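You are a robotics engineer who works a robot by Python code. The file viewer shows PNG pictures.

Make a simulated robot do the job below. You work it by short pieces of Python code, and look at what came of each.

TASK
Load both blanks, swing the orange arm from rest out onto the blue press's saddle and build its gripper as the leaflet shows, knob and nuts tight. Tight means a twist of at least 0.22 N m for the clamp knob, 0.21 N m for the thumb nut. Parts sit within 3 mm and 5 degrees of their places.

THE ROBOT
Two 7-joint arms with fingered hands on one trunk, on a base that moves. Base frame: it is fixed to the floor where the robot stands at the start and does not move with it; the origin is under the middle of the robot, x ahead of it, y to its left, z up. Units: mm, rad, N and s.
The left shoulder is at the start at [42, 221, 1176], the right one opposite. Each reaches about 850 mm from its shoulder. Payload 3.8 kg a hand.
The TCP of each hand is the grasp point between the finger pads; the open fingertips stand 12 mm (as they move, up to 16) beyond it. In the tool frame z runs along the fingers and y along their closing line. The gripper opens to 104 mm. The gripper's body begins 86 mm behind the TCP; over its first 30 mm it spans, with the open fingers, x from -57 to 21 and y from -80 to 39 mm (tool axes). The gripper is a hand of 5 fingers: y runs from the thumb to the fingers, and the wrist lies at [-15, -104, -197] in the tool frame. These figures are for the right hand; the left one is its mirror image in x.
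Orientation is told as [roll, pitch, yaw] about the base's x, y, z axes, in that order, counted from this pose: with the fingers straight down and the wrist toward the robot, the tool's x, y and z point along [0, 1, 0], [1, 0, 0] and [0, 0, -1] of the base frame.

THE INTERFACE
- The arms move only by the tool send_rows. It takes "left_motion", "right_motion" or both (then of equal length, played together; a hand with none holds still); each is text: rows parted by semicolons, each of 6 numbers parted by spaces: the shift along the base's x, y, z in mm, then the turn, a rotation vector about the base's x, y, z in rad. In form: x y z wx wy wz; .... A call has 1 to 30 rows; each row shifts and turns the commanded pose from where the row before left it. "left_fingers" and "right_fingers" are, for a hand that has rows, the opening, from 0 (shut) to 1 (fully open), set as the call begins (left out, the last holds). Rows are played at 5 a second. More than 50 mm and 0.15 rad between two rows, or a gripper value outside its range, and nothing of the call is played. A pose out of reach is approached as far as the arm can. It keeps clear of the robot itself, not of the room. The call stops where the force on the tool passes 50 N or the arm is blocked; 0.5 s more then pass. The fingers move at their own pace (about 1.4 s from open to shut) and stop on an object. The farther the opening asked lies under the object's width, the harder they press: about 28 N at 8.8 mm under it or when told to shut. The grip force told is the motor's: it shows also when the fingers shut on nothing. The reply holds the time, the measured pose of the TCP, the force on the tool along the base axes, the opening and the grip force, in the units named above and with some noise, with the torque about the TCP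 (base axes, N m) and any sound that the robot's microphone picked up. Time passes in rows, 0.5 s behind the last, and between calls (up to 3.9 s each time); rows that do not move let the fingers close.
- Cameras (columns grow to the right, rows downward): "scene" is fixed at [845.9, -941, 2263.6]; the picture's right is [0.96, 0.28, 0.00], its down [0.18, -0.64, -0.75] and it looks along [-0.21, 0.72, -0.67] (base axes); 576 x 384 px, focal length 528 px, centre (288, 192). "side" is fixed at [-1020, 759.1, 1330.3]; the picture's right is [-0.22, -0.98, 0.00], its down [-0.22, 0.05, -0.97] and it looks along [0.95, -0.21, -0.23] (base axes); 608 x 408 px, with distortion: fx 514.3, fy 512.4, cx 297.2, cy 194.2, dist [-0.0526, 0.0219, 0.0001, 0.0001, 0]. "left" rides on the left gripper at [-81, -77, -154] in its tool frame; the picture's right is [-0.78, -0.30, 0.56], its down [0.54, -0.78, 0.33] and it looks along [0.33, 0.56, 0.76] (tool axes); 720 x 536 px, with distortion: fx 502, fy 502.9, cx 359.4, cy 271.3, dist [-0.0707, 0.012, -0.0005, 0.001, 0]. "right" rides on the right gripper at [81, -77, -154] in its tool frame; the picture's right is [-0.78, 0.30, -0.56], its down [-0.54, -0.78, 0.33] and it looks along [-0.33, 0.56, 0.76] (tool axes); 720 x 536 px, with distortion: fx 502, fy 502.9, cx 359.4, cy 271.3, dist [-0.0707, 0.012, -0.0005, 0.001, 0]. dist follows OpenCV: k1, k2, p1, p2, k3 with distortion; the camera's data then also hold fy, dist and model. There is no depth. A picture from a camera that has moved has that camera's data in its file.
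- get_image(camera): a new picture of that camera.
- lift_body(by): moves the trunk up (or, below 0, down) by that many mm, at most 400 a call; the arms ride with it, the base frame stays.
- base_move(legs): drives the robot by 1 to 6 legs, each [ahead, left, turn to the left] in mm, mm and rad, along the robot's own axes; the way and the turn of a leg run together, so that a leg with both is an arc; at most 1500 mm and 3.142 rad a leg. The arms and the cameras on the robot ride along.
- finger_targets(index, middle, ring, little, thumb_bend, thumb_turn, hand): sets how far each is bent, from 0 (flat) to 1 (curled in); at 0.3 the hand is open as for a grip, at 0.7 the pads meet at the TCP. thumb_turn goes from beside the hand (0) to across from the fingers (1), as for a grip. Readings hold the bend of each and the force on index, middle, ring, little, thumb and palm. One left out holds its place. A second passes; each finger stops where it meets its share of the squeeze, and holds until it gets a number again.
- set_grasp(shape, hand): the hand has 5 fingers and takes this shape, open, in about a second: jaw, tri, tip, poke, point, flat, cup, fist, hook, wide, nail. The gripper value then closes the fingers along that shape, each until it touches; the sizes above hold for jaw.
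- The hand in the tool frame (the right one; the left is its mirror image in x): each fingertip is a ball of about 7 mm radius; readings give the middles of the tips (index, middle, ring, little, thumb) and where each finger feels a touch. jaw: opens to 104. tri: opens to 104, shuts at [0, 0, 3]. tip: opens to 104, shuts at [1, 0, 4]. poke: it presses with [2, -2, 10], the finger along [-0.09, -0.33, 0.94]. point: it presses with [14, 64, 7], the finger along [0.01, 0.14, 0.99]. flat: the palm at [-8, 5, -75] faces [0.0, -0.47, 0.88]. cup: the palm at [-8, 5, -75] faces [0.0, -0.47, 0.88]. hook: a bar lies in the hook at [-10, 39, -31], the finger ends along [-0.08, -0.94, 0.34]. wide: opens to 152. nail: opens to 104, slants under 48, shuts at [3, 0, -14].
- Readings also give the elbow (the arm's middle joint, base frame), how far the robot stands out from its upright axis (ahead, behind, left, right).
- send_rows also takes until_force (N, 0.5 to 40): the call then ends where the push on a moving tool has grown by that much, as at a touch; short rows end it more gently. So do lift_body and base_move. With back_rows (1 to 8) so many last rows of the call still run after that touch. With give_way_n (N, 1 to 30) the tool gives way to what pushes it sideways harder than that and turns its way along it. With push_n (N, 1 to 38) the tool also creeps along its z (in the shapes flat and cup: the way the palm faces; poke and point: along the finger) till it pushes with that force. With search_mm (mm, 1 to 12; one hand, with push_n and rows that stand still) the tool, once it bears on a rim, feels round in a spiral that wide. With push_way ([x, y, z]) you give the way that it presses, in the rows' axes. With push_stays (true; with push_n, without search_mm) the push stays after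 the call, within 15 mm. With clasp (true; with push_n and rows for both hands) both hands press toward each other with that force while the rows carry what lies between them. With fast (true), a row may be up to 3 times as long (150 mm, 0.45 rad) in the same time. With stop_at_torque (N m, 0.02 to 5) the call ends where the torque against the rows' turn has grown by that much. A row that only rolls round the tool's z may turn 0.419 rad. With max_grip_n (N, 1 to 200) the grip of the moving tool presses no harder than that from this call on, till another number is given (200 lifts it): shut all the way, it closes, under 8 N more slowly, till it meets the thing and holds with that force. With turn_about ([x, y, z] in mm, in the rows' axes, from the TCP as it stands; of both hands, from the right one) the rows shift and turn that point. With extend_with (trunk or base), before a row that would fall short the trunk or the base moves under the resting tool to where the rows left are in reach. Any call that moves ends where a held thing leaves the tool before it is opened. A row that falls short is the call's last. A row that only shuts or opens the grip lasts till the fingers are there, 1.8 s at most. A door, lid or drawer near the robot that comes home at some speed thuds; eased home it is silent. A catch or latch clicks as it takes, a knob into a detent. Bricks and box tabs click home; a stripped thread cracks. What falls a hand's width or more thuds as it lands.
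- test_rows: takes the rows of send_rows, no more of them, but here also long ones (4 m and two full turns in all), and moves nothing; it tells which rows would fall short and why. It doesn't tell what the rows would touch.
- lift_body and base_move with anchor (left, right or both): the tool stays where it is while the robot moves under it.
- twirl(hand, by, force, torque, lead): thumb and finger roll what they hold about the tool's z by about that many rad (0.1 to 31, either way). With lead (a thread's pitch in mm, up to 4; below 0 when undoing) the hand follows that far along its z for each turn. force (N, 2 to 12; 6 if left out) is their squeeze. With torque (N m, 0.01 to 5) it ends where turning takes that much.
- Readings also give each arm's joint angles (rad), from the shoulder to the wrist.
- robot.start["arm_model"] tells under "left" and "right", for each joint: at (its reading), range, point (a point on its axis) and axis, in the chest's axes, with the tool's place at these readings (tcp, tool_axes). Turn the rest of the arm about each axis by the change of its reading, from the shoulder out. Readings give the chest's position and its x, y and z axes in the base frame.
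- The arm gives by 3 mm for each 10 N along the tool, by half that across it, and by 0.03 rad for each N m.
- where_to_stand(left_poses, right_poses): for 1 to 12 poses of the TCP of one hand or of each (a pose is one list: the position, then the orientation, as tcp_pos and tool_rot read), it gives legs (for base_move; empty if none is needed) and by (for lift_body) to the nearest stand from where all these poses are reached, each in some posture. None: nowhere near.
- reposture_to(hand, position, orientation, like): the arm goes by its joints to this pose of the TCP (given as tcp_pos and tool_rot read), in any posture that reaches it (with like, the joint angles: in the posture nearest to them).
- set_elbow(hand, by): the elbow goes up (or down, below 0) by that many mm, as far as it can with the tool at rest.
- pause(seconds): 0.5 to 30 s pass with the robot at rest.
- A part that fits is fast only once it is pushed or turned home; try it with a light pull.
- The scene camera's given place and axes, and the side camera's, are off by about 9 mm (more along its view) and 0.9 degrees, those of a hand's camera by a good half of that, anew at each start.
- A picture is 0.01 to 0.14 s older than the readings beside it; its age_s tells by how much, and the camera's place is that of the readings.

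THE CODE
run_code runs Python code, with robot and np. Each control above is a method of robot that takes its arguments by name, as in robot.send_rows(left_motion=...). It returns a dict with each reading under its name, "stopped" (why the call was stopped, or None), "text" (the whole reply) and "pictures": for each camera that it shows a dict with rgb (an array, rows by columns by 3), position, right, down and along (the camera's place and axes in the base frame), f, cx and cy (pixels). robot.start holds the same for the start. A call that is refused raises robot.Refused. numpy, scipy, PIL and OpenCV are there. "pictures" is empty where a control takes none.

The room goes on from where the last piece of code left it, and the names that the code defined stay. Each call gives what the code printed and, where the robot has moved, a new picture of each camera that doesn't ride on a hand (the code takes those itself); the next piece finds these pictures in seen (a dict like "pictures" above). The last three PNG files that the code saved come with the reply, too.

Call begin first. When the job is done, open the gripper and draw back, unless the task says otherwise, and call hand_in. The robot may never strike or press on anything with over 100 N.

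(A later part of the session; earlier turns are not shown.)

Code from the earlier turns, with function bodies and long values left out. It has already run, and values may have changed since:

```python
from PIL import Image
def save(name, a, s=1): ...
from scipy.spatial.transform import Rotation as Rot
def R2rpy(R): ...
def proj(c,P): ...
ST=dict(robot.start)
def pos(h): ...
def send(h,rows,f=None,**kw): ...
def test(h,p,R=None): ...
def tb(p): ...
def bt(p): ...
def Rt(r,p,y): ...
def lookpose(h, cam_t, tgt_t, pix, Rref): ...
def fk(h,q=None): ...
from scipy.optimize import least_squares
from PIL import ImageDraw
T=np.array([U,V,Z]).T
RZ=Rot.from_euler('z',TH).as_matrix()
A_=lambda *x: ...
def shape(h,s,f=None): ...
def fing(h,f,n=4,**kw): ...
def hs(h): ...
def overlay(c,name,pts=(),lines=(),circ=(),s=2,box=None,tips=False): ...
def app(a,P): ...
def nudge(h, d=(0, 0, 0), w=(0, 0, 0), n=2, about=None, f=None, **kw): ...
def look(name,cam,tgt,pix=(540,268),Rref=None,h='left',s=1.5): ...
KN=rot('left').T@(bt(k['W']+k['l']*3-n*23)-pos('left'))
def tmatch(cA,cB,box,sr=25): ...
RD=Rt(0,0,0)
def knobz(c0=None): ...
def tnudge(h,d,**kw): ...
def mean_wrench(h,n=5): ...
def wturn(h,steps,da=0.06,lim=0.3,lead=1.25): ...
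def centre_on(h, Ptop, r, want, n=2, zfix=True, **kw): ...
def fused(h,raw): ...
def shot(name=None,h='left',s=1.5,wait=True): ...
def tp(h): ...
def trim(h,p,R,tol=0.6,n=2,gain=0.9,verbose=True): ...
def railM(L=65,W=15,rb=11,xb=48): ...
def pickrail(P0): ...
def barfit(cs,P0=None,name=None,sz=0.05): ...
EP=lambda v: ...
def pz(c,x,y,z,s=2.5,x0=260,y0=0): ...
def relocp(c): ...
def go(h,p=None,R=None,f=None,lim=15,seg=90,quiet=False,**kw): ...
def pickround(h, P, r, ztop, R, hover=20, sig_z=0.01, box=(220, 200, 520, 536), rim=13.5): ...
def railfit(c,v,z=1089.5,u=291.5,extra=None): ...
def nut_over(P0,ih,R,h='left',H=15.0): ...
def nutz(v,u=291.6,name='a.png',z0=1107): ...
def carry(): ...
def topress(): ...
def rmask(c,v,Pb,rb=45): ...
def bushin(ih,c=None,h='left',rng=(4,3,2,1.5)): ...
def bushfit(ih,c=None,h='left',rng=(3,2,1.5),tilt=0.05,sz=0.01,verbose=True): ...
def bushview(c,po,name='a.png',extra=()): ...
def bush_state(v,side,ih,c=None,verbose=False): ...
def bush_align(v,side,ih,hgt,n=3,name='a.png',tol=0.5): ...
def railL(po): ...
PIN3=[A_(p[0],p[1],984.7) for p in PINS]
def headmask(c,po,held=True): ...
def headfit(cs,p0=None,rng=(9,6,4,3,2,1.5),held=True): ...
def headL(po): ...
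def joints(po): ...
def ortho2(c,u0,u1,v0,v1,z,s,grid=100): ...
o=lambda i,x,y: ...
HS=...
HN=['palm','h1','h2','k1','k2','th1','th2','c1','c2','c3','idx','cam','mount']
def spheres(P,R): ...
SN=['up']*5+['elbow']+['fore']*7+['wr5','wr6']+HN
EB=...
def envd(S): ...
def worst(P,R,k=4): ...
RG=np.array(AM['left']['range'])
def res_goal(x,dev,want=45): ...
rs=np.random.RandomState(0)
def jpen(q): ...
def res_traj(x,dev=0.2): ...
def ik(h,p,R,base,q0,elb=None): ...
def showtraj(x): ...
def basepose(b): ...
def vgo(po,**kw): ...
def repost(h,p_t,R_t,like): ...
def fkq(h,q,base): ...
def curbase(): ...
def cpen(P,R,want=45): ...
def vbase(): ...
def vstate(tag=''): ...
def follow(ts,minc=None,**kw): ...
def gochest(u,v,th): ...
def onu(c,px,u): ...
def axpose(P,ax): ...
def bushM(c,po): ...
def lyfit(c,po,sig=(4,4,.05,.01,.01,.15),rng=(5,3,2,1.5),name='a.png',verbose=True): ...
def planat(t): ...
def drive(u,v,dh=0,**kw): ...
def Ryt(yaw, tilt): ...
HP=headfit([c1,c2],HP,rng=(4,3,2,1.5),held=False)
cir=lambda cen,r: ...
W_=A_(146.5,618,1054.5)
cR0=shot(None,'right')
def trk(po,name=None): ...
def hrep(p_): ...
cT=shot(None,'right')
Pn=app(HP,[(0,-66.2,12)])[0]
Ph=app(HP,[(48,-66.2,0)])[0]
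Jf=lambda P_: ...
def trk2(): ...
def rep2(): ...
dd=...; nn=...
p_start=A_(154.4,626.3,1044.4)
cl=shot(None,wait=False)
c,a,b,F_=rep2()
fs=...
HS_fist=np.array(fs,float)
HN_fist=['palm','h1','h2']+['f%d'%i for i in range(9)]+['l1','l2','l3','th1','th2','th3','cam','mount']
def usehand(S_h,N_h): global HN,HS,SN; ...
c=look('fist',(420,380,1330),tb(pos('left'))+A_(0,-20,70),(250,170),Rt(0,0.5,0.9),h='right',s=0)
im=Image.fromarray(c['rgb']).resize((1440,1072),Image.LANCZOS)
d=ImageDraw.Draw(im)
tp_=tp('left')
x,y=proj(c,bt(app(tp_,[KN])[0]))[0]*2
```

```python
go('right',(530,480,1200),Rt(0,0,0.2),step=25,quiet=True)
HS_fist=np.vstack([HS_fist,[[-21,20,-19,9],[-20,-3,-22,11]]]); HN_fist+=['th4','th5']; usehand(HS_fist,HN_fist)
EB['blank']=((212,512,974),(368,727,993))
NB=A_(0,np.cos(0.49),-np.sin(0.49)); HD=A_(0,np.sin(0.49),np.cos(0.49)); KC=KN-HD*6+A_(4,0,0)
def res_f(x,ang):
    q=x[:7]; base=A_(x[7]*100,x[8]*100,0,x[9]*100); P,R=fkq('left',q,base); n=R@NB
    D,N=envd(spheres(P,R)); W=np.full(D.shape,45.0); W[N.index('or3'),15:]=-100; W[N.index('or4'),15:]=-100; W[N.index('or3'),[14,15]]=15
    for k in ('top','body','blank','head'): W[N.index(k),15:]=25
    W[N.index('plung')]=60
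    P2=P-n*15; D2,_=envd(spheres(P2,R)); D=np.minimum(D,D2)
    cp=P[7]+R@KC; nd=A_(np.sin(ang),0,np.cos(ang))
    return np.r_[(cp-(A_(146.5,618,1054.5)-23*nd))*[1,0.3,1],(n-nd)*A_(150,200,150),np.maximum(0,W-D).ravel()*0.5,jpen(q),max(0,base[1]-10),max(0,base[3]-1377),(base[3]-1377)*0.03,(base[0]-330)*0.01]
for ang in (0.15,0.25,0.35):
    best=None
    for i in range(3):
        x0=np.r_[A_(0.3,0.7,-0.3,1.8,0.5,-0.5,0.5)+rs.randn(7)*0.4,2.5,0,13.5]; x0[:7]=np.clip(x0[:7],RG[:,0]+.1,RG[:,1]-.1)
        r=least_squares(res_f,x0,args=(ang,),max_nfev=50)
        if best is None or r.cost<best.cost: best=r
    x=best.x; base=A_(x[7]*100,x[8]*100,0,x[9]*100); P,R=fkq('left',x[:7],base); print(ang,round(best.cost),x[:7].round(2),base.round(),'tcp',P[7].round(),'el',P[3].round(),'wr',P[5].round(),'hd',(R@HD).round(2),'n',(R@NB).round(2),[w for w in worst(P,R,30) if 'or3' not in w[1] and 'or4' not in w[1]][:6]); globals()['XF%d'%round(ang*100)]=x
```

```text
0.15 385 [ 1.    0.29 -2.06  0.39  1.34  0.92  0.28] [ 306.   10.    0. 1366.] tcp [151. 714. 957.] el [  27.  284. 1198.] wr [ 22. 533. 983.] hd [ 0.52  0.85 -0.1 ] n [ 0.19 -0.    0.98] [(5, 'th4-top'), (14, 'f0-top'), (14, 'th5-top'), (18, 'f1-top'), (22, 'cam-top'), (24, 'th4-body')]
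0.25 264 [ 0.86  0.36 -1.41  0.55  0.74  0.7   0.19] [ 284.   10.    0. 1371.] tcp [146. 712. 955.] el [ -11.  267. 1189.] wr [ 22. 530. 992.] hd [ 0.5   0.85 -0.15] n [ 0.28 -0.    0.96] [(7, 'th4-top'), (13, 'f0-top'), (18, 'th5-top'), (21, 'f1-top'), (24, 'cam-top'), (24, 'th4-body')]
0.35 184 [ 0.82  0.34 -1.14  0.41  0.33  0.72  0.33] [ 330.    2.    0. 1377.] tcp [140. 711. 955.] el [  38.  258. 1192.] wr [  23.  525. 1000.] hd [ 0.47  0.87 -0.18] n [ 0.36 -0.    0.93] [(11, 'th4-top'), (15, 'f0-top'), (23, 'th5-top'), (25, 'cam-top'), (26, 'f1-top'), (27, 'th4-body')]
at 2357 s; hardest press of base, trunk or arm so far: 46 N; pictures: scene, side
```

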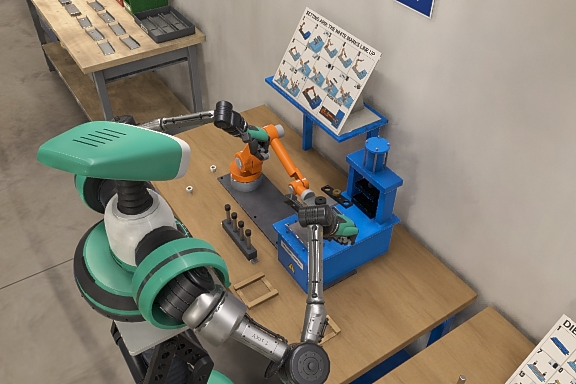

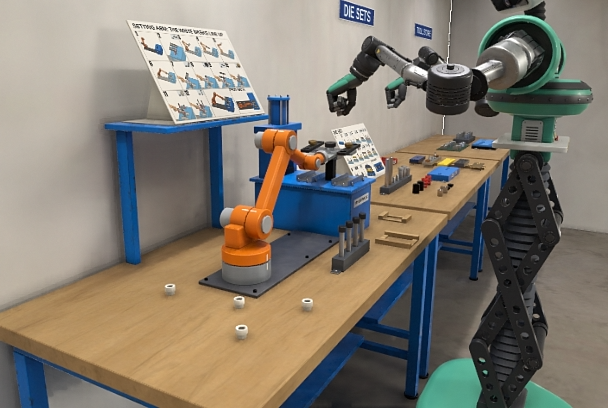

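```python
KC=KN-HD*4+A_(-7,0,0)
def res_f(x,ang):
    q=x[:7]; base=A_(x[7]*100,x[8]*100,0,x[9]*100); P,R=fkq('left',q,base); n=R@NB
    D,N=envd(spheres(P,R)); W=np.full(D.shape,45.0); W[N.index('or3'),15:]=-100; W[N.index('or4'),15:]=-100; W[N.index('or3'),[14,15]]=15
    for k in ('top','body','blank','head'): W[N.index(k),15:]=30
    W[N.index('plung')]=60
    P2=P-n*15; D2,_=envd(spheres(P2,R)); D=np.minimum(D,D2)
    cp=P[7]+R@KC; nd=A_(np.sin(ang),0,np.cos(ang))
    return np.r_[(cp-(A_(146.5,618,1054.5)-23*nd))*[2,0.6,2],(n-nd)*A_(200,200,200),np.maximum(0,W-D).ravel()*0.5,jpen(q),max(0,0.8-q[3])*60,max(0,base[1]-35),max(0,base[3]-1377),(base[3]-1377)*0.1,(base[0]-340)*0.03]
r=least_squares(res_f,XF35,args=(0.40,),max_nfev=60); x=r.x; BF=A_(x[7]*100,x[8]*100,0,x[9]*100); P,RF=fkq('left',x[:7],BF); pF=P[7]; QF=x[:7]
def wf(P,R,k=5): return [w for w in worst(P,R,60) if not(('or3' in w[1] or 'or4' in w[1]) and w[1].split('-')[0] in HN and w[1][:3] not in('cam','mou'))][:k]
print(round(r.cost),QF.round(2),BF.round(),'tcp',pF.round(),'el',P[3].round(),'wr',P[5].round(),'hd',(RF@HD).round(2),'n',(RF@NB).round(2),wf(P,RF))
nF=RF@NB; hF=RF@HD; q=QF.copy()
FW=[pF-nF*15,pF-nF*15-hF*30+A_(0,-10,0),pF-nF*15+A_(-40,-80,10),pF+A_(-60,-130,15),pF+A_(-65,-170,50),pF+A_(-65,-200,100)]
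for p_ in FW:
    q=ik('left',p_,RF,BF,q); P,R=fkq('left',q,BF); print(p_.round(),q.round(2),'el',P[3].round(),worst(P,R,5))
```

```text
184 [ 0.74  0.62 -1.15  0.8  -0.01  0.72  0.65] [ 340.   29.    0. 1377.] tcp [141. 670. 952.] el [ -29.  249. 1198.] wr [ -16.  527. 1023.] hd [ 0.66  0.69 -0.3 ] n [0.41 0.01 0.91] [(14, 'th4-top'), (14, 'f0-top'), (26, 'f3-top'), (29, 'th4-body'), (29, 'th5-top')]
[135. 670. 938.] [ 0.74  0.57 -1.15  0.69 -0.01  0.79  0.64] el [ -16.  254. 1194.] [(17, 'h1-or3'), (17, 'h1-or4'), (18, 'f0-top'), (19, 'h2-or3'), (20, 'th4-top')]
[115. 639. 947.] [ 0.66  0.74 -1.12  0.93  0.02  0.72  0.62] el [ -58.  222. 1200.] [(23, 'h2-or3'), (24, 'l3-or3'), (24, 'f2-or4'), (24, 'f5-or4'), (25, 'f5-or3')]
[ 95. 590. 948.] [ 0.51  0.9  -1.06  1.16  0.09  0.69  0.54] el [ -95.  179. 1209.] [(28, 'cam-plung'), (45, 'f8-or3'), (45, 'l3-or3'), (47, 'f6-or4'), (48, 'f6-or3')]
[ 81. 540. 967.] [ 0.35  1.09 -0.98  1.41  0.2   0.65  0.45] el [-128.  138. 1235.] [(59, 'th2-plung'), (60, 'th1-plung'), (62, 'wr6-plung'), (66, 'l1-or3'), (66, 'palm-plung')]
[  76.  500. 1002.] [ 0.21  1.28 -0.91  1.65  0.37  0.61  0.33] el [-154.  109. 1276.] [(78, 'th3-plung'), (80, 'th2-plung'), (80, 'th5-plung'), (86, 'l1-or3'), (87, 'f6-or3')]
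[  76.  470. 1052.] [ 0.15  1.5  -0.9   1.88  0.61  0.6   0.18] el [-171.   94. 1337.] [(96, 'l3-or2'), (98, 'l2-or2'), (98, 'l1-or2'), (102, 'h2-or2'), (110, 'l1-or3')]
at 2357 s; hardest press of base, trunk or arm so far: 46 N; pictures: none, as the robot has not moved
```

```python
go('left',(100,460,1200),RD,step=25,quiet=True); drive(340,58); vstate('b')
FW=[pF+A_(-65,-200,160),pF+A_(-65,-200,100),pF+A_(-65,-170,50),pF+A_(-65,-130,20),pF+A_(-60,-85,8),pF+A_(-42,-45,2),pF-nF*15-hF*22,pF-nF*15]
q=QF.copy()
for p_ in FW[::-1]:
    q=ik('left',p_,RF,curbase(),q); P,R=fkq('left',q,curbase()); print(p_.round(),worst(P,R,3))
print(test('left',bt(FW[0]),T@RF))
go('left',FW[0],T@RF,step=20); vstate(0)
for i,p_ in enumerate(FW[1:5]):
    r=vgo((RF,p_),until_force=3); P,R=vstate(i+1); assert not r['stopped'] and worst(P,R,1)[0][0]>25
```

```text
drive (array([339.334,  53.898]), np.float64(-0.0063386688512243605)) None
b [ 0.64  1.33 -0.53  2.27  1.02 -1.35  0.84] tcp [  70.  485. 1201.] el [-163.  144. 1330.] cz 1383 [(95, 'f6-or2'), (95, 'l1-or2'), (105, 'l2-or2')] [-1. -0.  0.] None
[135. 670. 938.] [(17, 'h1-or3'), (17, 'h1-or4'), (18, 'f0-top')]
[120. 654. 944.] [(19, 'h2-or3'), (22, 'h1-or3'), (24, 'f2-or4')]
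[ 99. 625. 954.] [(25, 'l3-or3'), (26, 'f8-or3'), (29, 'f5-or3')]
[ 81. 585. 960.] [(41, 'cam-plung'), (44, 'f8-or3'), (44, 'l3-or3')]
[ 76. 540. 972.] [(63, 'th2-plung'), (64, 'th1-plung'), (64, 'l1-or3')]
[  76.  500. 1002.] [(78, 'th3-plung'), (80, 'th2-plung'), (80, 'th5-plung')]
[  76.  470. 1052.] [(96, 'l3-or2'), (98, 'l2-or2'), (98, 'l1-or2')]
[  76.  470. 1112.] [(87, 'l2-or2'), (93, 'l1-or2'), (100, 'l3-or2')]
every row is in reach
left fingertips at the last pose, as now bent (base frame): [[322.0, 284.0, 1146.0], [322.0, 300.0, 1149.0], [316.0, 314.0, 1156.0], [314.0, 324.0, 1162.0], [367.0, 274.0, 1132.0]]
left at [  76.9  471.1 1112.8] err 2.1 0.004 clear (131, 'wrist-orange2') elb [-172.   57. 1350.] q [1.995, 1.705, -2.581, 2.012, 0.36, 0.503, 0.468]
0 [ 2.    1.7  -2.58  2.01  0.36  0.5   0.47] tcp [  77.  470. 1113.] el [-172.   57. 1349.] cz 1382 [(88, 'l2-or2'), (94, 'l1-or2'), (101, 'l3-or2')] [0. 0. 0.] None
1 [ 1.75  1.48 -2.57  1.88  0.81  0.68  0.04] tcp [  76.  468. 1053.] el [-170.  116. 1361.] cz 1378 [(97, 'l3-or2'), (98, 'l2-or2'), (98, 'l1-or2')] [-1. -0.  0.] None
2 [ 1.41  1.26 -2.35  1.66  0.98  0.8  -0.04] tcp [  76.  500. 1003.] el [-152.  173. 1338.] cz 1376 [(79, 'th3-plung'), (81, 'th2-plung'), (81, 'th5-plung')] [0. 0. 1.] None
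3 [ 1.24  1.09 -2.21  1.41  0.99  0.86  0.04] tcp [ 75. 542. 970.] el [-128.  211. 1308.] cz 1376 [(64, 'th2-plung'), (64, 'l1-or3'), (64, 'th1-plung')] [ 0. -0.  0.] None
4 [ 1.2   0.95 -2.17  1.21  0.98  0.87  0.13] tcp [ 81. 584. 959.] el [-103.  240. 1291.] cz 1376 [(42, 'cam-plung'), (44, 'f8-or3'), (45, 'l3-or3')] [ 0. -0. -1.] None
at 2375 s; hardest press of base, trunk or arm so far: 46 N; pictures: scene, side
```

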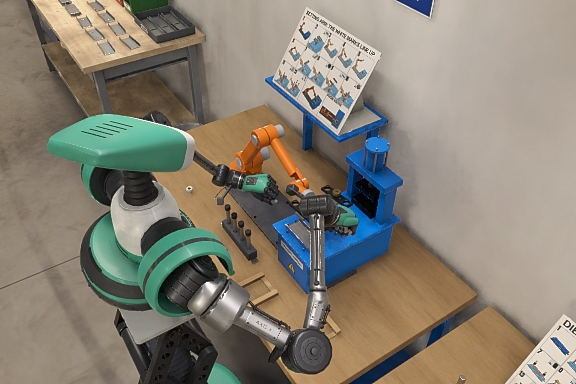

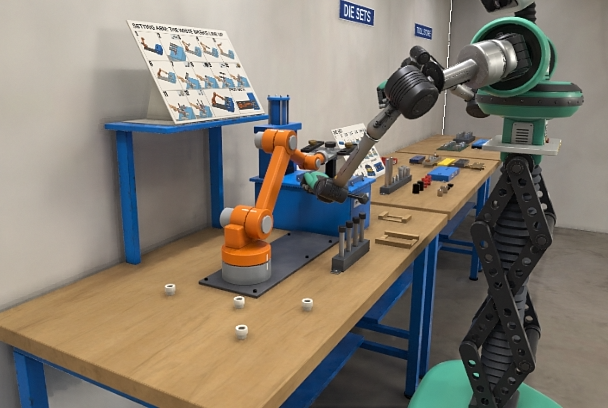

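```python
for cam in [(300,330,1150),(330,340,1130),(280,360,1170),(350,370,1150)]:
    p,R=lookpose('right',cam,(210,620,1050),(210,150),Rt(0,0,0.2)); print(cam,tb(p).round(),R2rpy(RZ.T@R),test('right',p,R).split('\n')[0][:100])
print(tb(fk('left')[0]).round())
```

```text
(300, 330, 1150) [ 336.  494. 1061.] [ 0.069 -0.59   0.218] every row is in reach
(330, 340, 1130) [ 345.  510. 1045.] [ 0.147 -0.645  0.259] every row is in reach
(280, 360, 1170) [ 325.  514. 1068.] [ 0.037 -0.491  0.204] every row is in reach
(350, 370, 1150) [ 348.  531. 1048.] [ 0.209 -0.555  0.31 ] every row is in reach
[[ 188.   67. 1376.]
 [ 119.   68. 1376.]
 [  48.  116. 1357.]
 [-103.  240. 1291.]
 [-113.  312. 1210.]
 [ -76.  442. 1032.]
 [ -36.  479. 1023.]
 [  81.  584.  959.]]
at 2375 s; hardest press of base, trunk or arm so far: 46 N; pictures: scene, side
```

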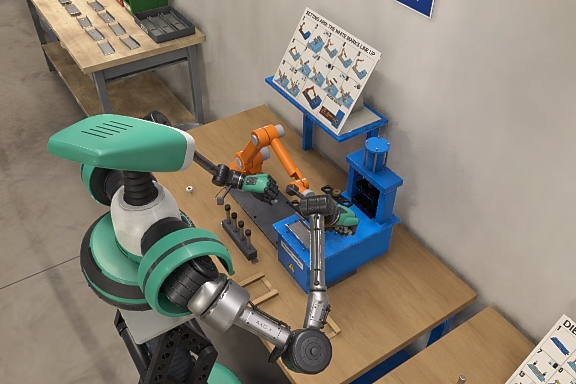

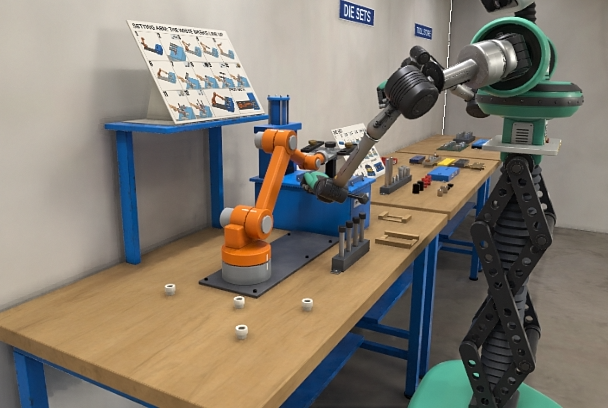

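```python
go('right',(450,440,1170),Rt(0,-0.3,0.2),step=25,quiet=True)
cR0=look('rf',(290,305,1150),(210,620,1050),(210,150),Rt(0,0,0.2),h='right',s=0)
for i,p_ in enumerate(FW[5:]):
    r=vgo((RF,p_),until_force=2.5); P,R=vstate(i+5); assert not r['stopped']
cR0=shot(None,'right'); overlay(cR0,'a.png',s=3.5,lines=headL(HP)+[cir(W_+A_(0,-24,0),14),cir(W_+A_(0,-21,0),23)],pts=PIN3,box=(0,0,400,300)); print(wf(P,R))
cl=shot(); save('b.png',cl['rgb'],1.5)
```

```text
Traceback (most recent call last):
  File "code291", line 1, in <module>
    go('right',(450,440,1170),Rt(0,-0.3,0.2),step=25,quiet=True)
    ~~^^^^^^^^^^^^^^^^^^^^^^^^^^^^^^^^^^^^^^^^^^^^^^^^^^^^^^^^^^
  File "code194", line 5, in go
    if 'every row' not in t_: raise RuntimeError('would fall short: '+t_[:250])
                              ^^^^^^^^^^^^^^^^^^^^^^^^^^^^^^^^^^^^^^^^^^^^^^^^^
RuntimeError: would fall short: right hand would fall short: row 2 (row 2: joint 4 at its end (1 is at the shoulder); short by 13.0 mm and 0.052 rad; the last pose is in reach with the trunk moved by -200.0 mm; with extend_with the robot looks for a place from which the rows are in
at 2375 s; hardest press of base, trunk or arm so far: 46 N; pictures: scene, side
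```

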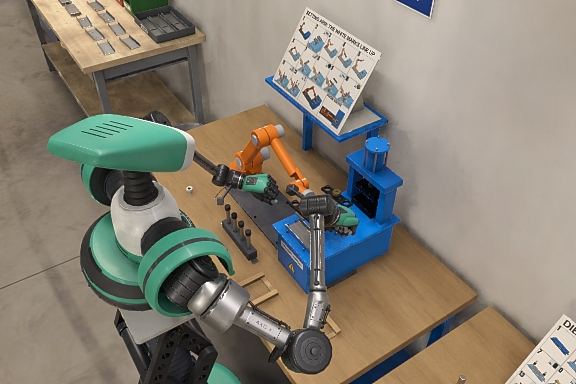

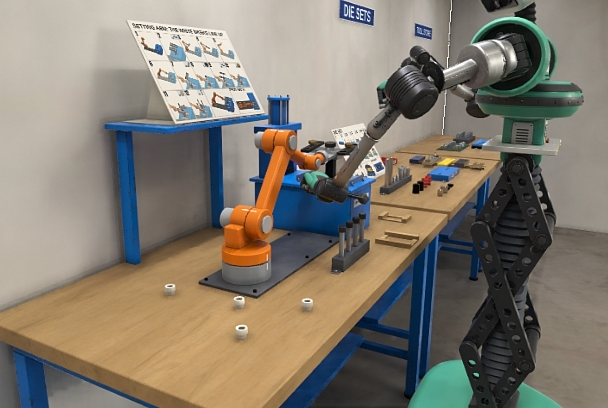

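```python
go('right',(440,465,1110),Rt(0,-0.25,0.2),step=25)
cR0=look('rf',(290,305,1150),(210,620,1050),(210,150),Rt(0,0,0.2),h='right',s=0)
for i,p_ in enumerate(FW[5:]):
    r=vgo((RF,p_),until_force=2.5); P,R=vstate(i+5); assert not r['stopped']
cR0=shot(None,'right'); overlay(cR0,'a.png',s=3.5,lines=headL(HP)+[cir(W_+A_(0,-24,0),14),cir(W_+A_(0,-21,0),23)],pts=PIN3,box=(0,0,400,300)); print(wf(P,R))
cl=shot(); save('b.png',cl['rgb'],1.5)
```

```text
right at [ 439.8  464.2 1108.4] err 1.8 0.004 clear (257, 'wrist-box0') elb [ 759.  163. 1183.] q [0.382, 0.812, -0.77, 2.388, 0.202, -1.332, 0.89]
rf tcp [ 335.  470. 1066.] [ 0.034 -0.612  0.195]
right at [ 334.7  466.  1065. ] err 3.9 0.011 clear (194, 'wrist-box0') elb [ 688.  137. 1125.] q [0.227, 0.534, -1.045, 2.168, -0.593, -1.075, 1.152]
5 [ 1.16  0.8  -2.14  1.01  0.98  0.89  0.21] tcp [100. 623. 956.] el [ -71.  265. 1276.] cz 1380 [(23, 'l3-or3'), (24, 'f8-or3'), (27, 'f5-or3')] [ 0. -0. -0.] None
6 [ 1.11  0.63 -2.12  0.78  0.98  0.91  0.3 ] tcp [121. 656. 945.] el [ -31.  285. 1254.] cz 1380 [(18, 'h2-or3'), (20, 'h1-or3'), (24, 'f2-or4')] [ 1. -1. -0.] None
7 [ 1.08  0.54 -2.11  0.65  0.97  0.92  0.36] tcp [136. 671. 941.] el [  -8.  293. 1241.] cz 1380 [(13, 'h1-or3'), (14, 'h1-or4'), (16, 'h2-or3')] [-0. -1.  0.] None
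[(17, 'f0-top'), (19, 'th4-top'), (29, 'f3-top'), (31, 'f2-top'), (33, 'f0-body')]
at 2387 s; hardest press of base, trunk or arm so far: 46 N; pictures: scene, side, a.png, b.png
```

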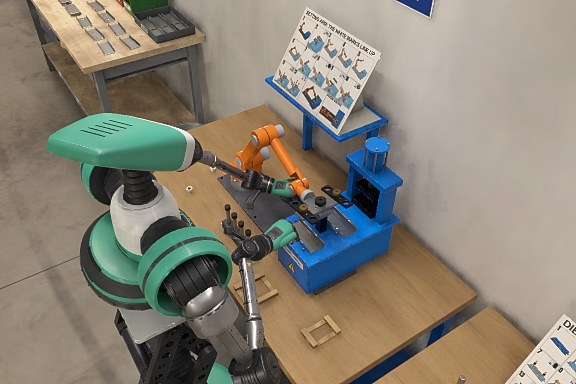

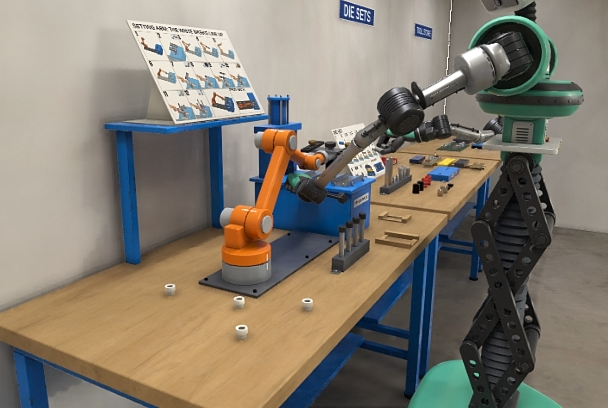

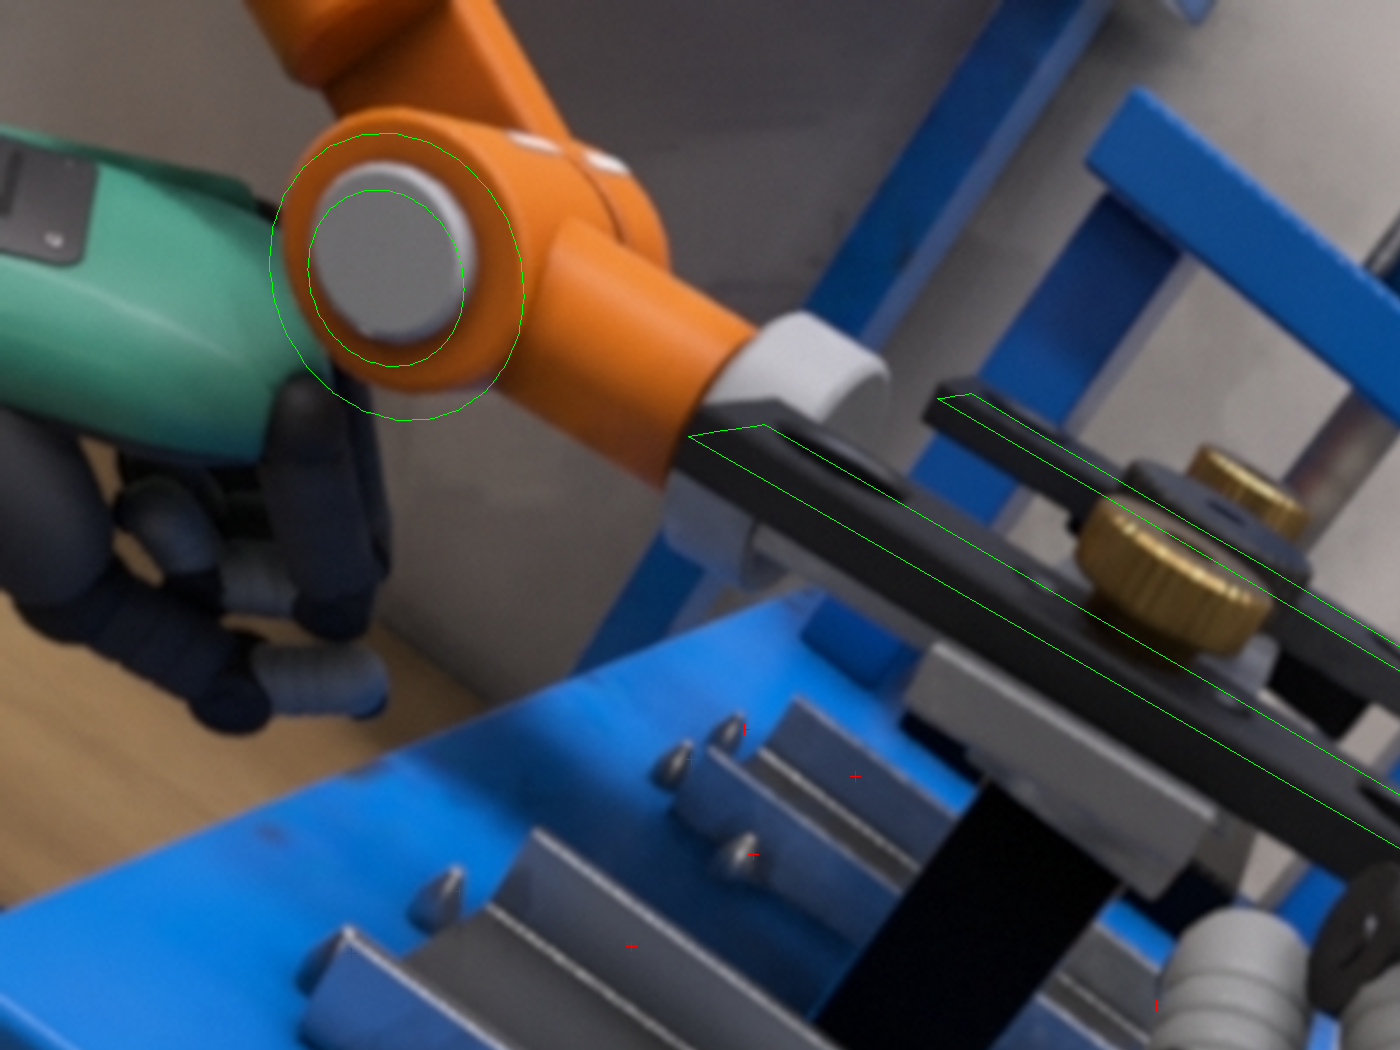

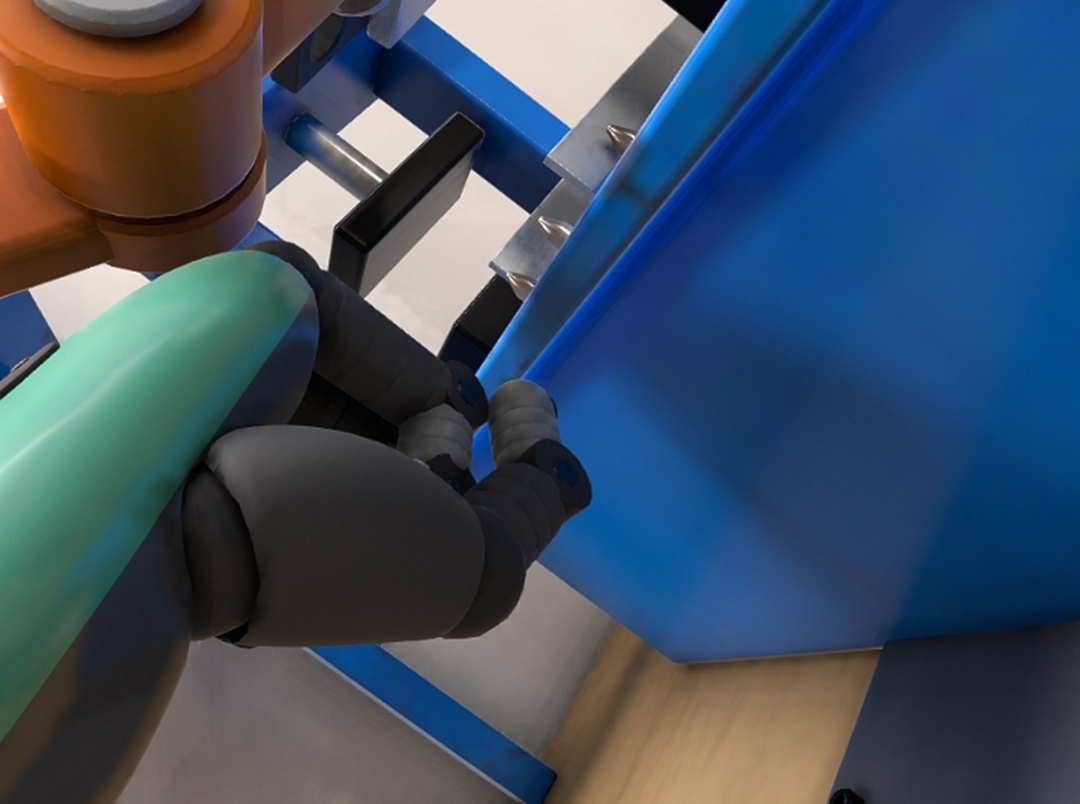

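```python
cT=shot(None,'right'); Pc=W_+A_(0,-24,0); Pn=app(HP,[(0,-66.2,12)])[0]
def trk3(c=None):
    c=shot(None,'right',wait=False) if c is None else c; s0=tmatch(cT,c,(85,228,175,295),8)
    a=np.linalg.solve(Jf(Pc),tmatch(cT,c,(84,42,142,104),42)-s0); b=np.linalg.solve(Jf(Pn),tmatch(cT,c,(308,140,364,188),70)-s0)
    return c,a,b
def rep3():
    c,a,b=trk3(); F_=tb(ST['left_force'])
    print(tp('left')[1].round(1),'F',F_.round(1),'M',tb(ST['left_moment']).round(1),ST['left_finger forces'],'cap',a.round(1),'nut',b.round(1),ST['stopped'] and ST['stopped'][:40]); return c,a,b,F_
an=np.radians(22); nn=A_(np.sin(an),0,np.cos(an)); dd=A_(np.cos(an),0,-np.sin(an))
r=send('left',[np.r_[bt(nn*2),0,0,0]]*14,until_force=3); c,a,b,F_=rep3(); print('contact vs plan',(tp('left')[1]-pF).round(1))
for i in range(12):
    corr=A_(0,1,0)*np.clip(F_[1]*.25,-1,1)+dd*np.clip((F_@dd)*.15,-.7,.7)
    r=nudge('left',nn*2.5+corr,n=1); c,a,b,F_=rep3()
    if r['stopped'] or np.linalg.norm(F_)>40 or a[1]>6: break
overlay(c,'a.png',s=3.5,box=(0,0,400,300)); print(wf(*fkq('left',ST['left_joint angles'],curbase())))
```

```text
[141.9 669.  953.7] F [-0.9 -0.   0.1] M [-0. -0. -0.] [0.0, 0.4, 0.0, 0.1, 0.0, 0.0] cap [-0.1 -0.1] nut [-0. -0.] stopped in row 10 (left hand): the force
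contact vs plan [ 0.8 -0.6  2.1]
[141.8 668.9 954.1] F [-0.8  0.3 -3. ] M [ 0.1 -0.1 -0. ] [0.1, 3.2, 0.0, 0.1, 0.0, 0.0] cap [0. 0.] nut [0. 0.] None
[141.2 669.3 954.4] F [-2.6 -1.1 -6.5] M [ 0.3 -0.3 -0.1] [0.0, 7.5, 0.0, 0.0, 0.1, 0.1] cap [-0.3  0.2] nut [-0.2  0.1] None
[141.7 669.  954.7] F [ -4.5  -1.7 -11.8] M [ 0.4 -0.5 -0.1] [0.0, 11.4, 0.0, 0.1, 0.0, 0.0] cap [-0.3  0.5] nut [-0.1  0.4] None
[142.  669.2 954.8] F [ -6.   2. -15.] M [ 0.2 -0.7 -0.2] [0.0, 15.7, 0.0, 0.0, 0.1, 0.0] cap [-0.3  0.8] nut [1.1 0.8] None
[141.8 669.9 954.7] F [ -6.5   2.  -18.9] M [ 0.3 -0.8 -0.2] [0.1, 19.5, 0.1, 0.0, 0.0, 0.0] cap [-0.6  1.1] nut [0.3 0.9] None
[141.9 669.8 955. ] F [ -7.4   1.1 -22.1] M [ 0.6 -1.  -0.2] [0.0, 22.9, 0.0, 0.0, 0.0, 0.1] cap [-0.2  1.4] nut [0.9 1. ] None
[143.1 669.9 954.9] F [ -9.6   2.5 -27.2] M [ 0.6 -1.2 -0.3] [0.0, 27.3, 0.0, 0.1, 0.0, 0.0] cap [-0.6  1.7] nut [1.5 1.1] None
[143.4 669.3 956.1] F [-10.8   1.9 -28.7] M [ 0.7 -1.3 -0.4] [0.0, 29.2, 0.0, 0.0, 0.0, 0.1] cap [-0.2  2.5] nut [1.4 2.5] None
[144.5 670.  959. ] F [-10.6  -0.1 -29.5] M [ 0.9 -1.2 -0.3] [0.0, 29.1, 0.0, 0.0, 0.0, 0.1] cap [0.9 5. ] nut [1.9 6.2] None
[145.5 669.5 961.6] F [ -9.6   0.2 -29.4] M [ 0.8 -1.2 -0.3] [0.0, 29.0, 0.1, 0.0, 0.1, 0.0] cap [2.  8.3] nut [ 2.7 12.1] None
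[(13, 'th4-top'), (18, 'f0-top'), (26, 'th5-top'), (27, 'f1-top'), (30, 'f3-top')]
at 2395 s; hardest press of base, trunk or arm so far: 46 N; pictures: scene, side, a.png
```

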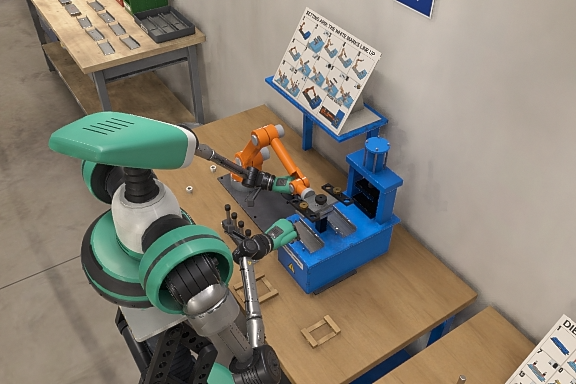

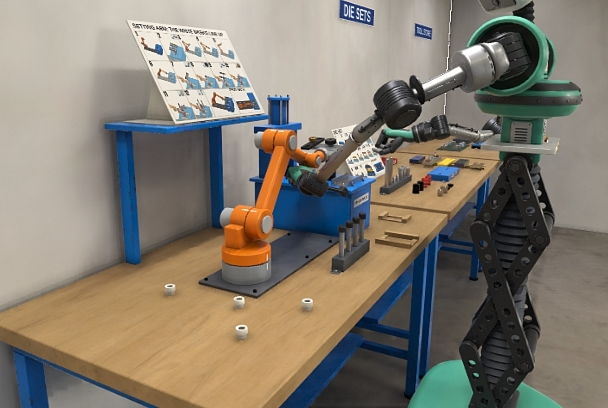

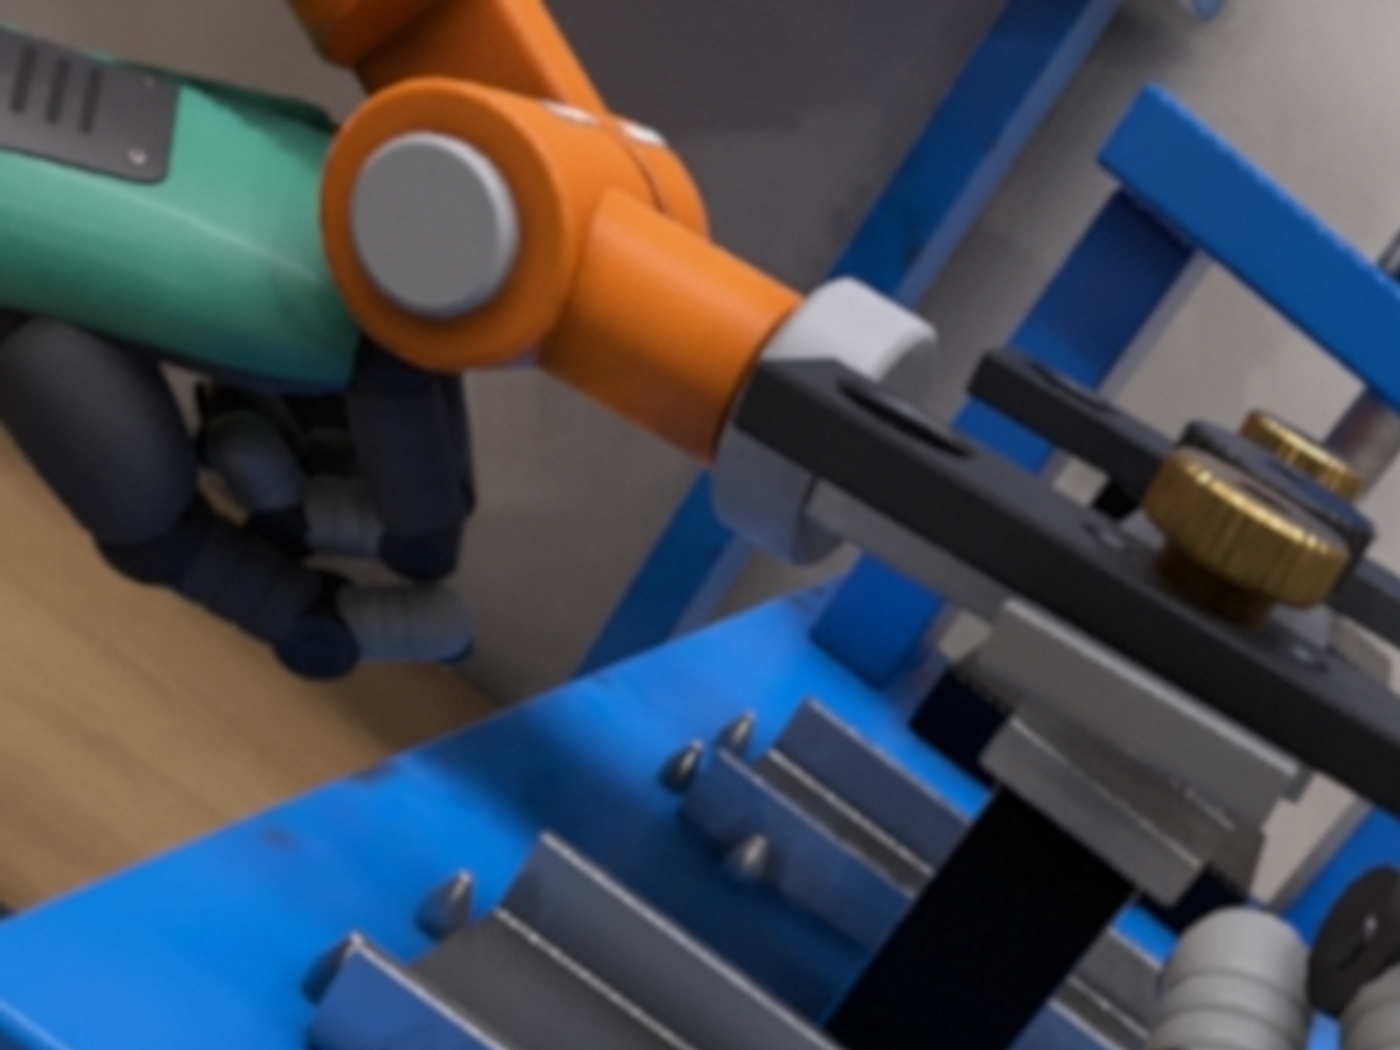

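```python
def rep3():
    c=shot(None,'right',wait=False); s0=tmatch(cT,c,(85,228,175,295),10)
    a=np.linalg.solve(Jf(Pc),tmatch(cT,c,(84,42,142,104),42)-s0); b=np.linalg.solve(Jf(Pn),tmatch(cT,c,(308,140,364,188),85)-s0); F_=tb(ST['left_force'])
    print(tp('left')[1].round(1),'F',F_.round(1),ST['left_finger forces'],'cap',a.round(1),'nut',b.round(1),ST['stopped'] and ST['stopped'][:40]); return c,a,b,F_
c,a,b,F_=rep3()
for i in range(8):
    corr=A_(0,1,0)*np.clip(F_[1]*.25,-1,1)+dd*np.clip((F_@dd+1.5)*.15,-.7,.7)
    r=nudge('left',nn*min(2.5,max(0.8,(18.6-a[1])*0.8))+corr,n=1); c,a,b,F_=rep3()
    if r['stopped'] or np.linalg.norm(F_)>40 or a[1]>18.0: break
for i in range(3):
    r=nudge('left',-nn*5.5,n=1); c,a,b,F_=rep3()
overlay(c,'a.png',s=3,box=(0,0,440,300));
```

```text
[145.5 669.5 961.6] F [ -9.6   0.2 -29.4] [0.0, 29.0, 0.1, 0.0, 0.1, 0.0] cap [2.  8.3] nut [ 2.8 12.1] None
[146.  669.5 963. ] F [-10.6   0.  -28.9] [0.0, 29.5, 0.1, 0.0, 0.1, 0.0] cap [3.1 9.8] nut [ 3.5 14.8] None
[147.1 670.  965. ] F [-10.9  -0.5 -28.3] [0.1, 29.2, 0.0, 0.0, 0.0, 0.1] cap [ 3.5 11.6] nut [ 3.8 17.9] None
[148.8 670.  967.5] F [-10.8  -0.5 -28.8] [0.0, 29.5, 0.0, 0.1, 0.0, 0.1] cap [ 4.5 14.7] nut [ 4.2 23.2] None
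[149.5 669.8 969.3] F [-10.4  -1.  -29.2] [0.0, 30.5, 0.0, 0.0, 0.0, 0.0] cap [ 5.  16.5] nut [ 3.9 25.8] None
[149.5 669.5 968.9] F [-11.7  -0.4 -31.1] [0.1, 31.8, 0.1, 0.0, 0.0, 0.0] cap [ 5.4 16.9] nut [ 4.3 26.5] None
[149.3 669.5 968.9] F [-12.6   0.8 -34.1] [0.1, 35.1, 0.1, 0.1, 0.0, 0.0] cap [ 5.6 17.1] nut [ 4.6 26.7] None
[149.5 669.8 969.8] F [-14.    0.2 -35.3] [0.0, 37.0, 0.0, 0.0, 0.1, 0.0] cap [ 5.5 17.5] nut [ 4.4 26.9] None
[149.6 669.7 970.3] F [-14.8   0.4 -36.2] [0.1, 37.5, 0.0, 0.0, 0.0, 0.0] cap [ 5.5 18. ] nut [ 4.5 27.7] None
[149.4 669.1 969.7] F [-12.4  -0.4 -27.9] [0.0, 29.8, 0.0, 0.0, 0.0, 0.0] cap [ 4.8 17.6] nut [ 3.9 27.3] None
[148.5 669.9 969.5] F [ -9.5  -1.3 -18.2] [0.0, 20.6, 0.0, 0.1, 0.0, 0.0] cap [ 5.6 17.1] nut [ 3.8 26.8] None
[149.1 669.9 970.4] F [ -9.1  -0.9 -10.7] [0.0, 14.4, 0.0, 0.0, 0.0, 0.1] cap [ 5.4 16.9] nut [ 3.4 26.3] None
at 2402 s; hardest press of base, trunk or arm so far: 46 N; pictures: scene, side, a.png
```

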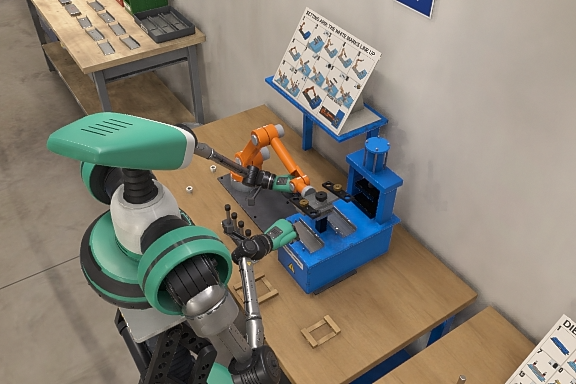

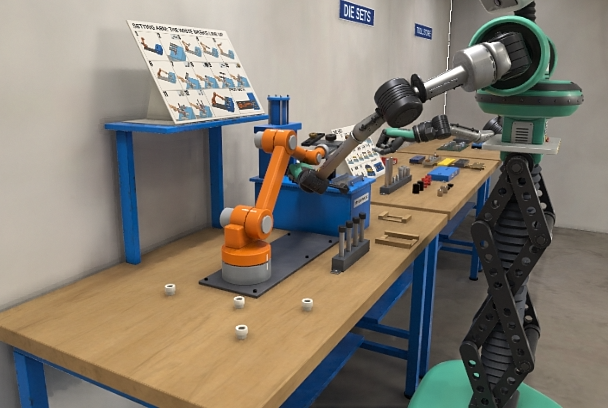

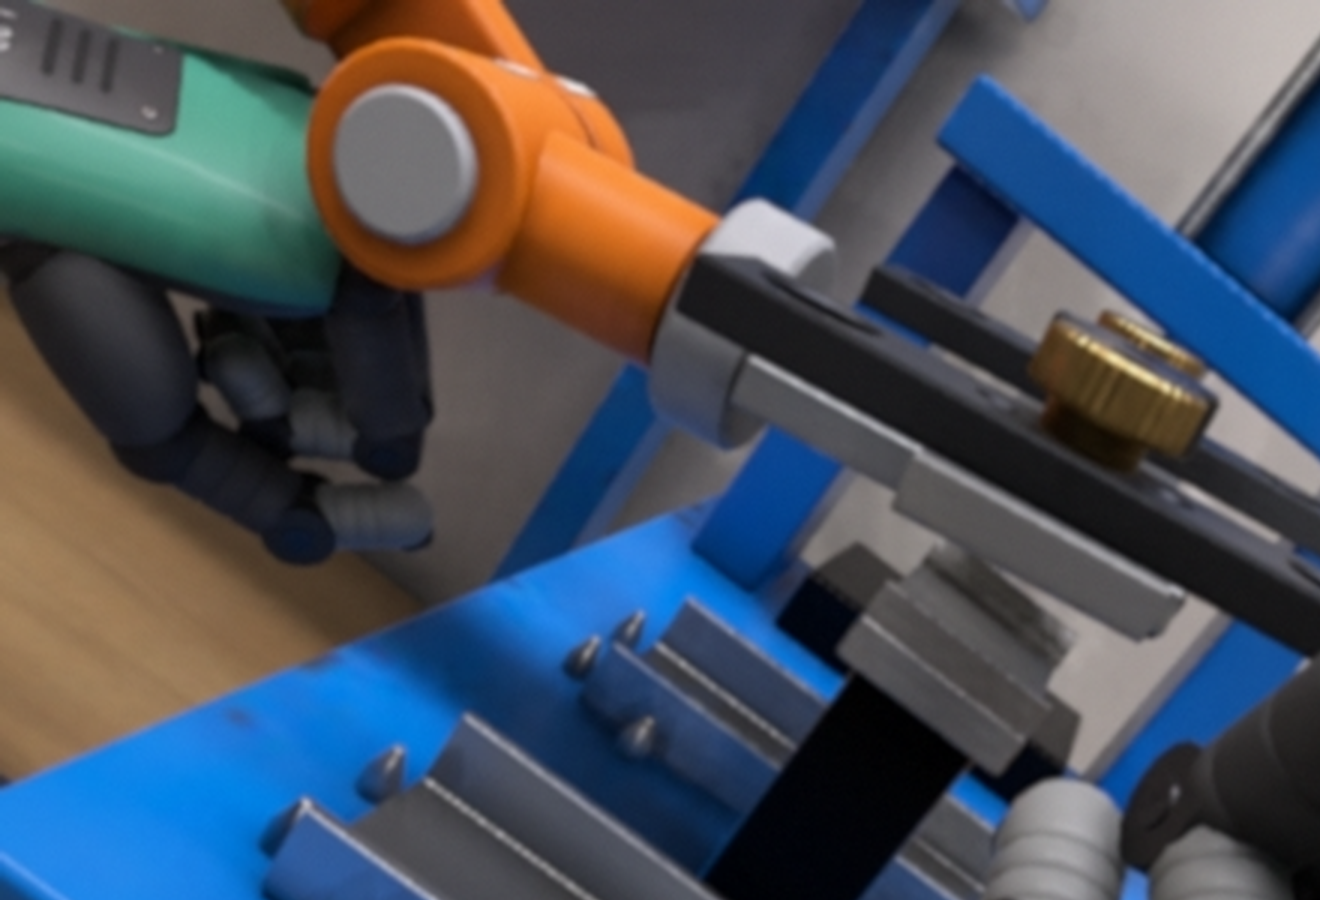

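```python
go('right',(400,465,1100),Rt(0,-0.35,0.2),step=20,quiet=True); go('right',(380,520,1190),Rt(0,-0.1,0.1),step=20,quiet=True)
shape('right','poke'); TIPR=np.array(ST['right_fingertips'][0]); print(TIPR)
go('right',(310,600,1200),RD,step=20); c=shot(None,'right')
Wn=A_(152,618,1071.2); th=np.radians(12.4); Rth=Rot.from_euler('y',-th).as_matrix(); H12=(Rth,Wn+Rth@A_(140.3,0,18))
overlay(c,'a.png',s=2,lines=headL(H12),pts=PIN3); hs('left')
```

```text
[2.5 3.6 4.7]
right at [ 309.3  599.3 1198.7] err 1.7 0.004 clear (214, 'wrist-orange4') elb [ 583.  335. 1265.] q [1.124, 0.15, -0.963, 1.522, 0.475, -1.679, 0.935]
left p [149.5 670.  969.9] F [-7.2 -2.3 -9.6] M [ 0.43 -0.83 -0.24] w 96.1 g 0.0 ff [0.0, 13.2, 0.0, 0.1, 0.0, 0.0] stop None
at 2410 s; hardest press of base, trunk or arm so far: 46 N; pictures: scene, side, a.png
```

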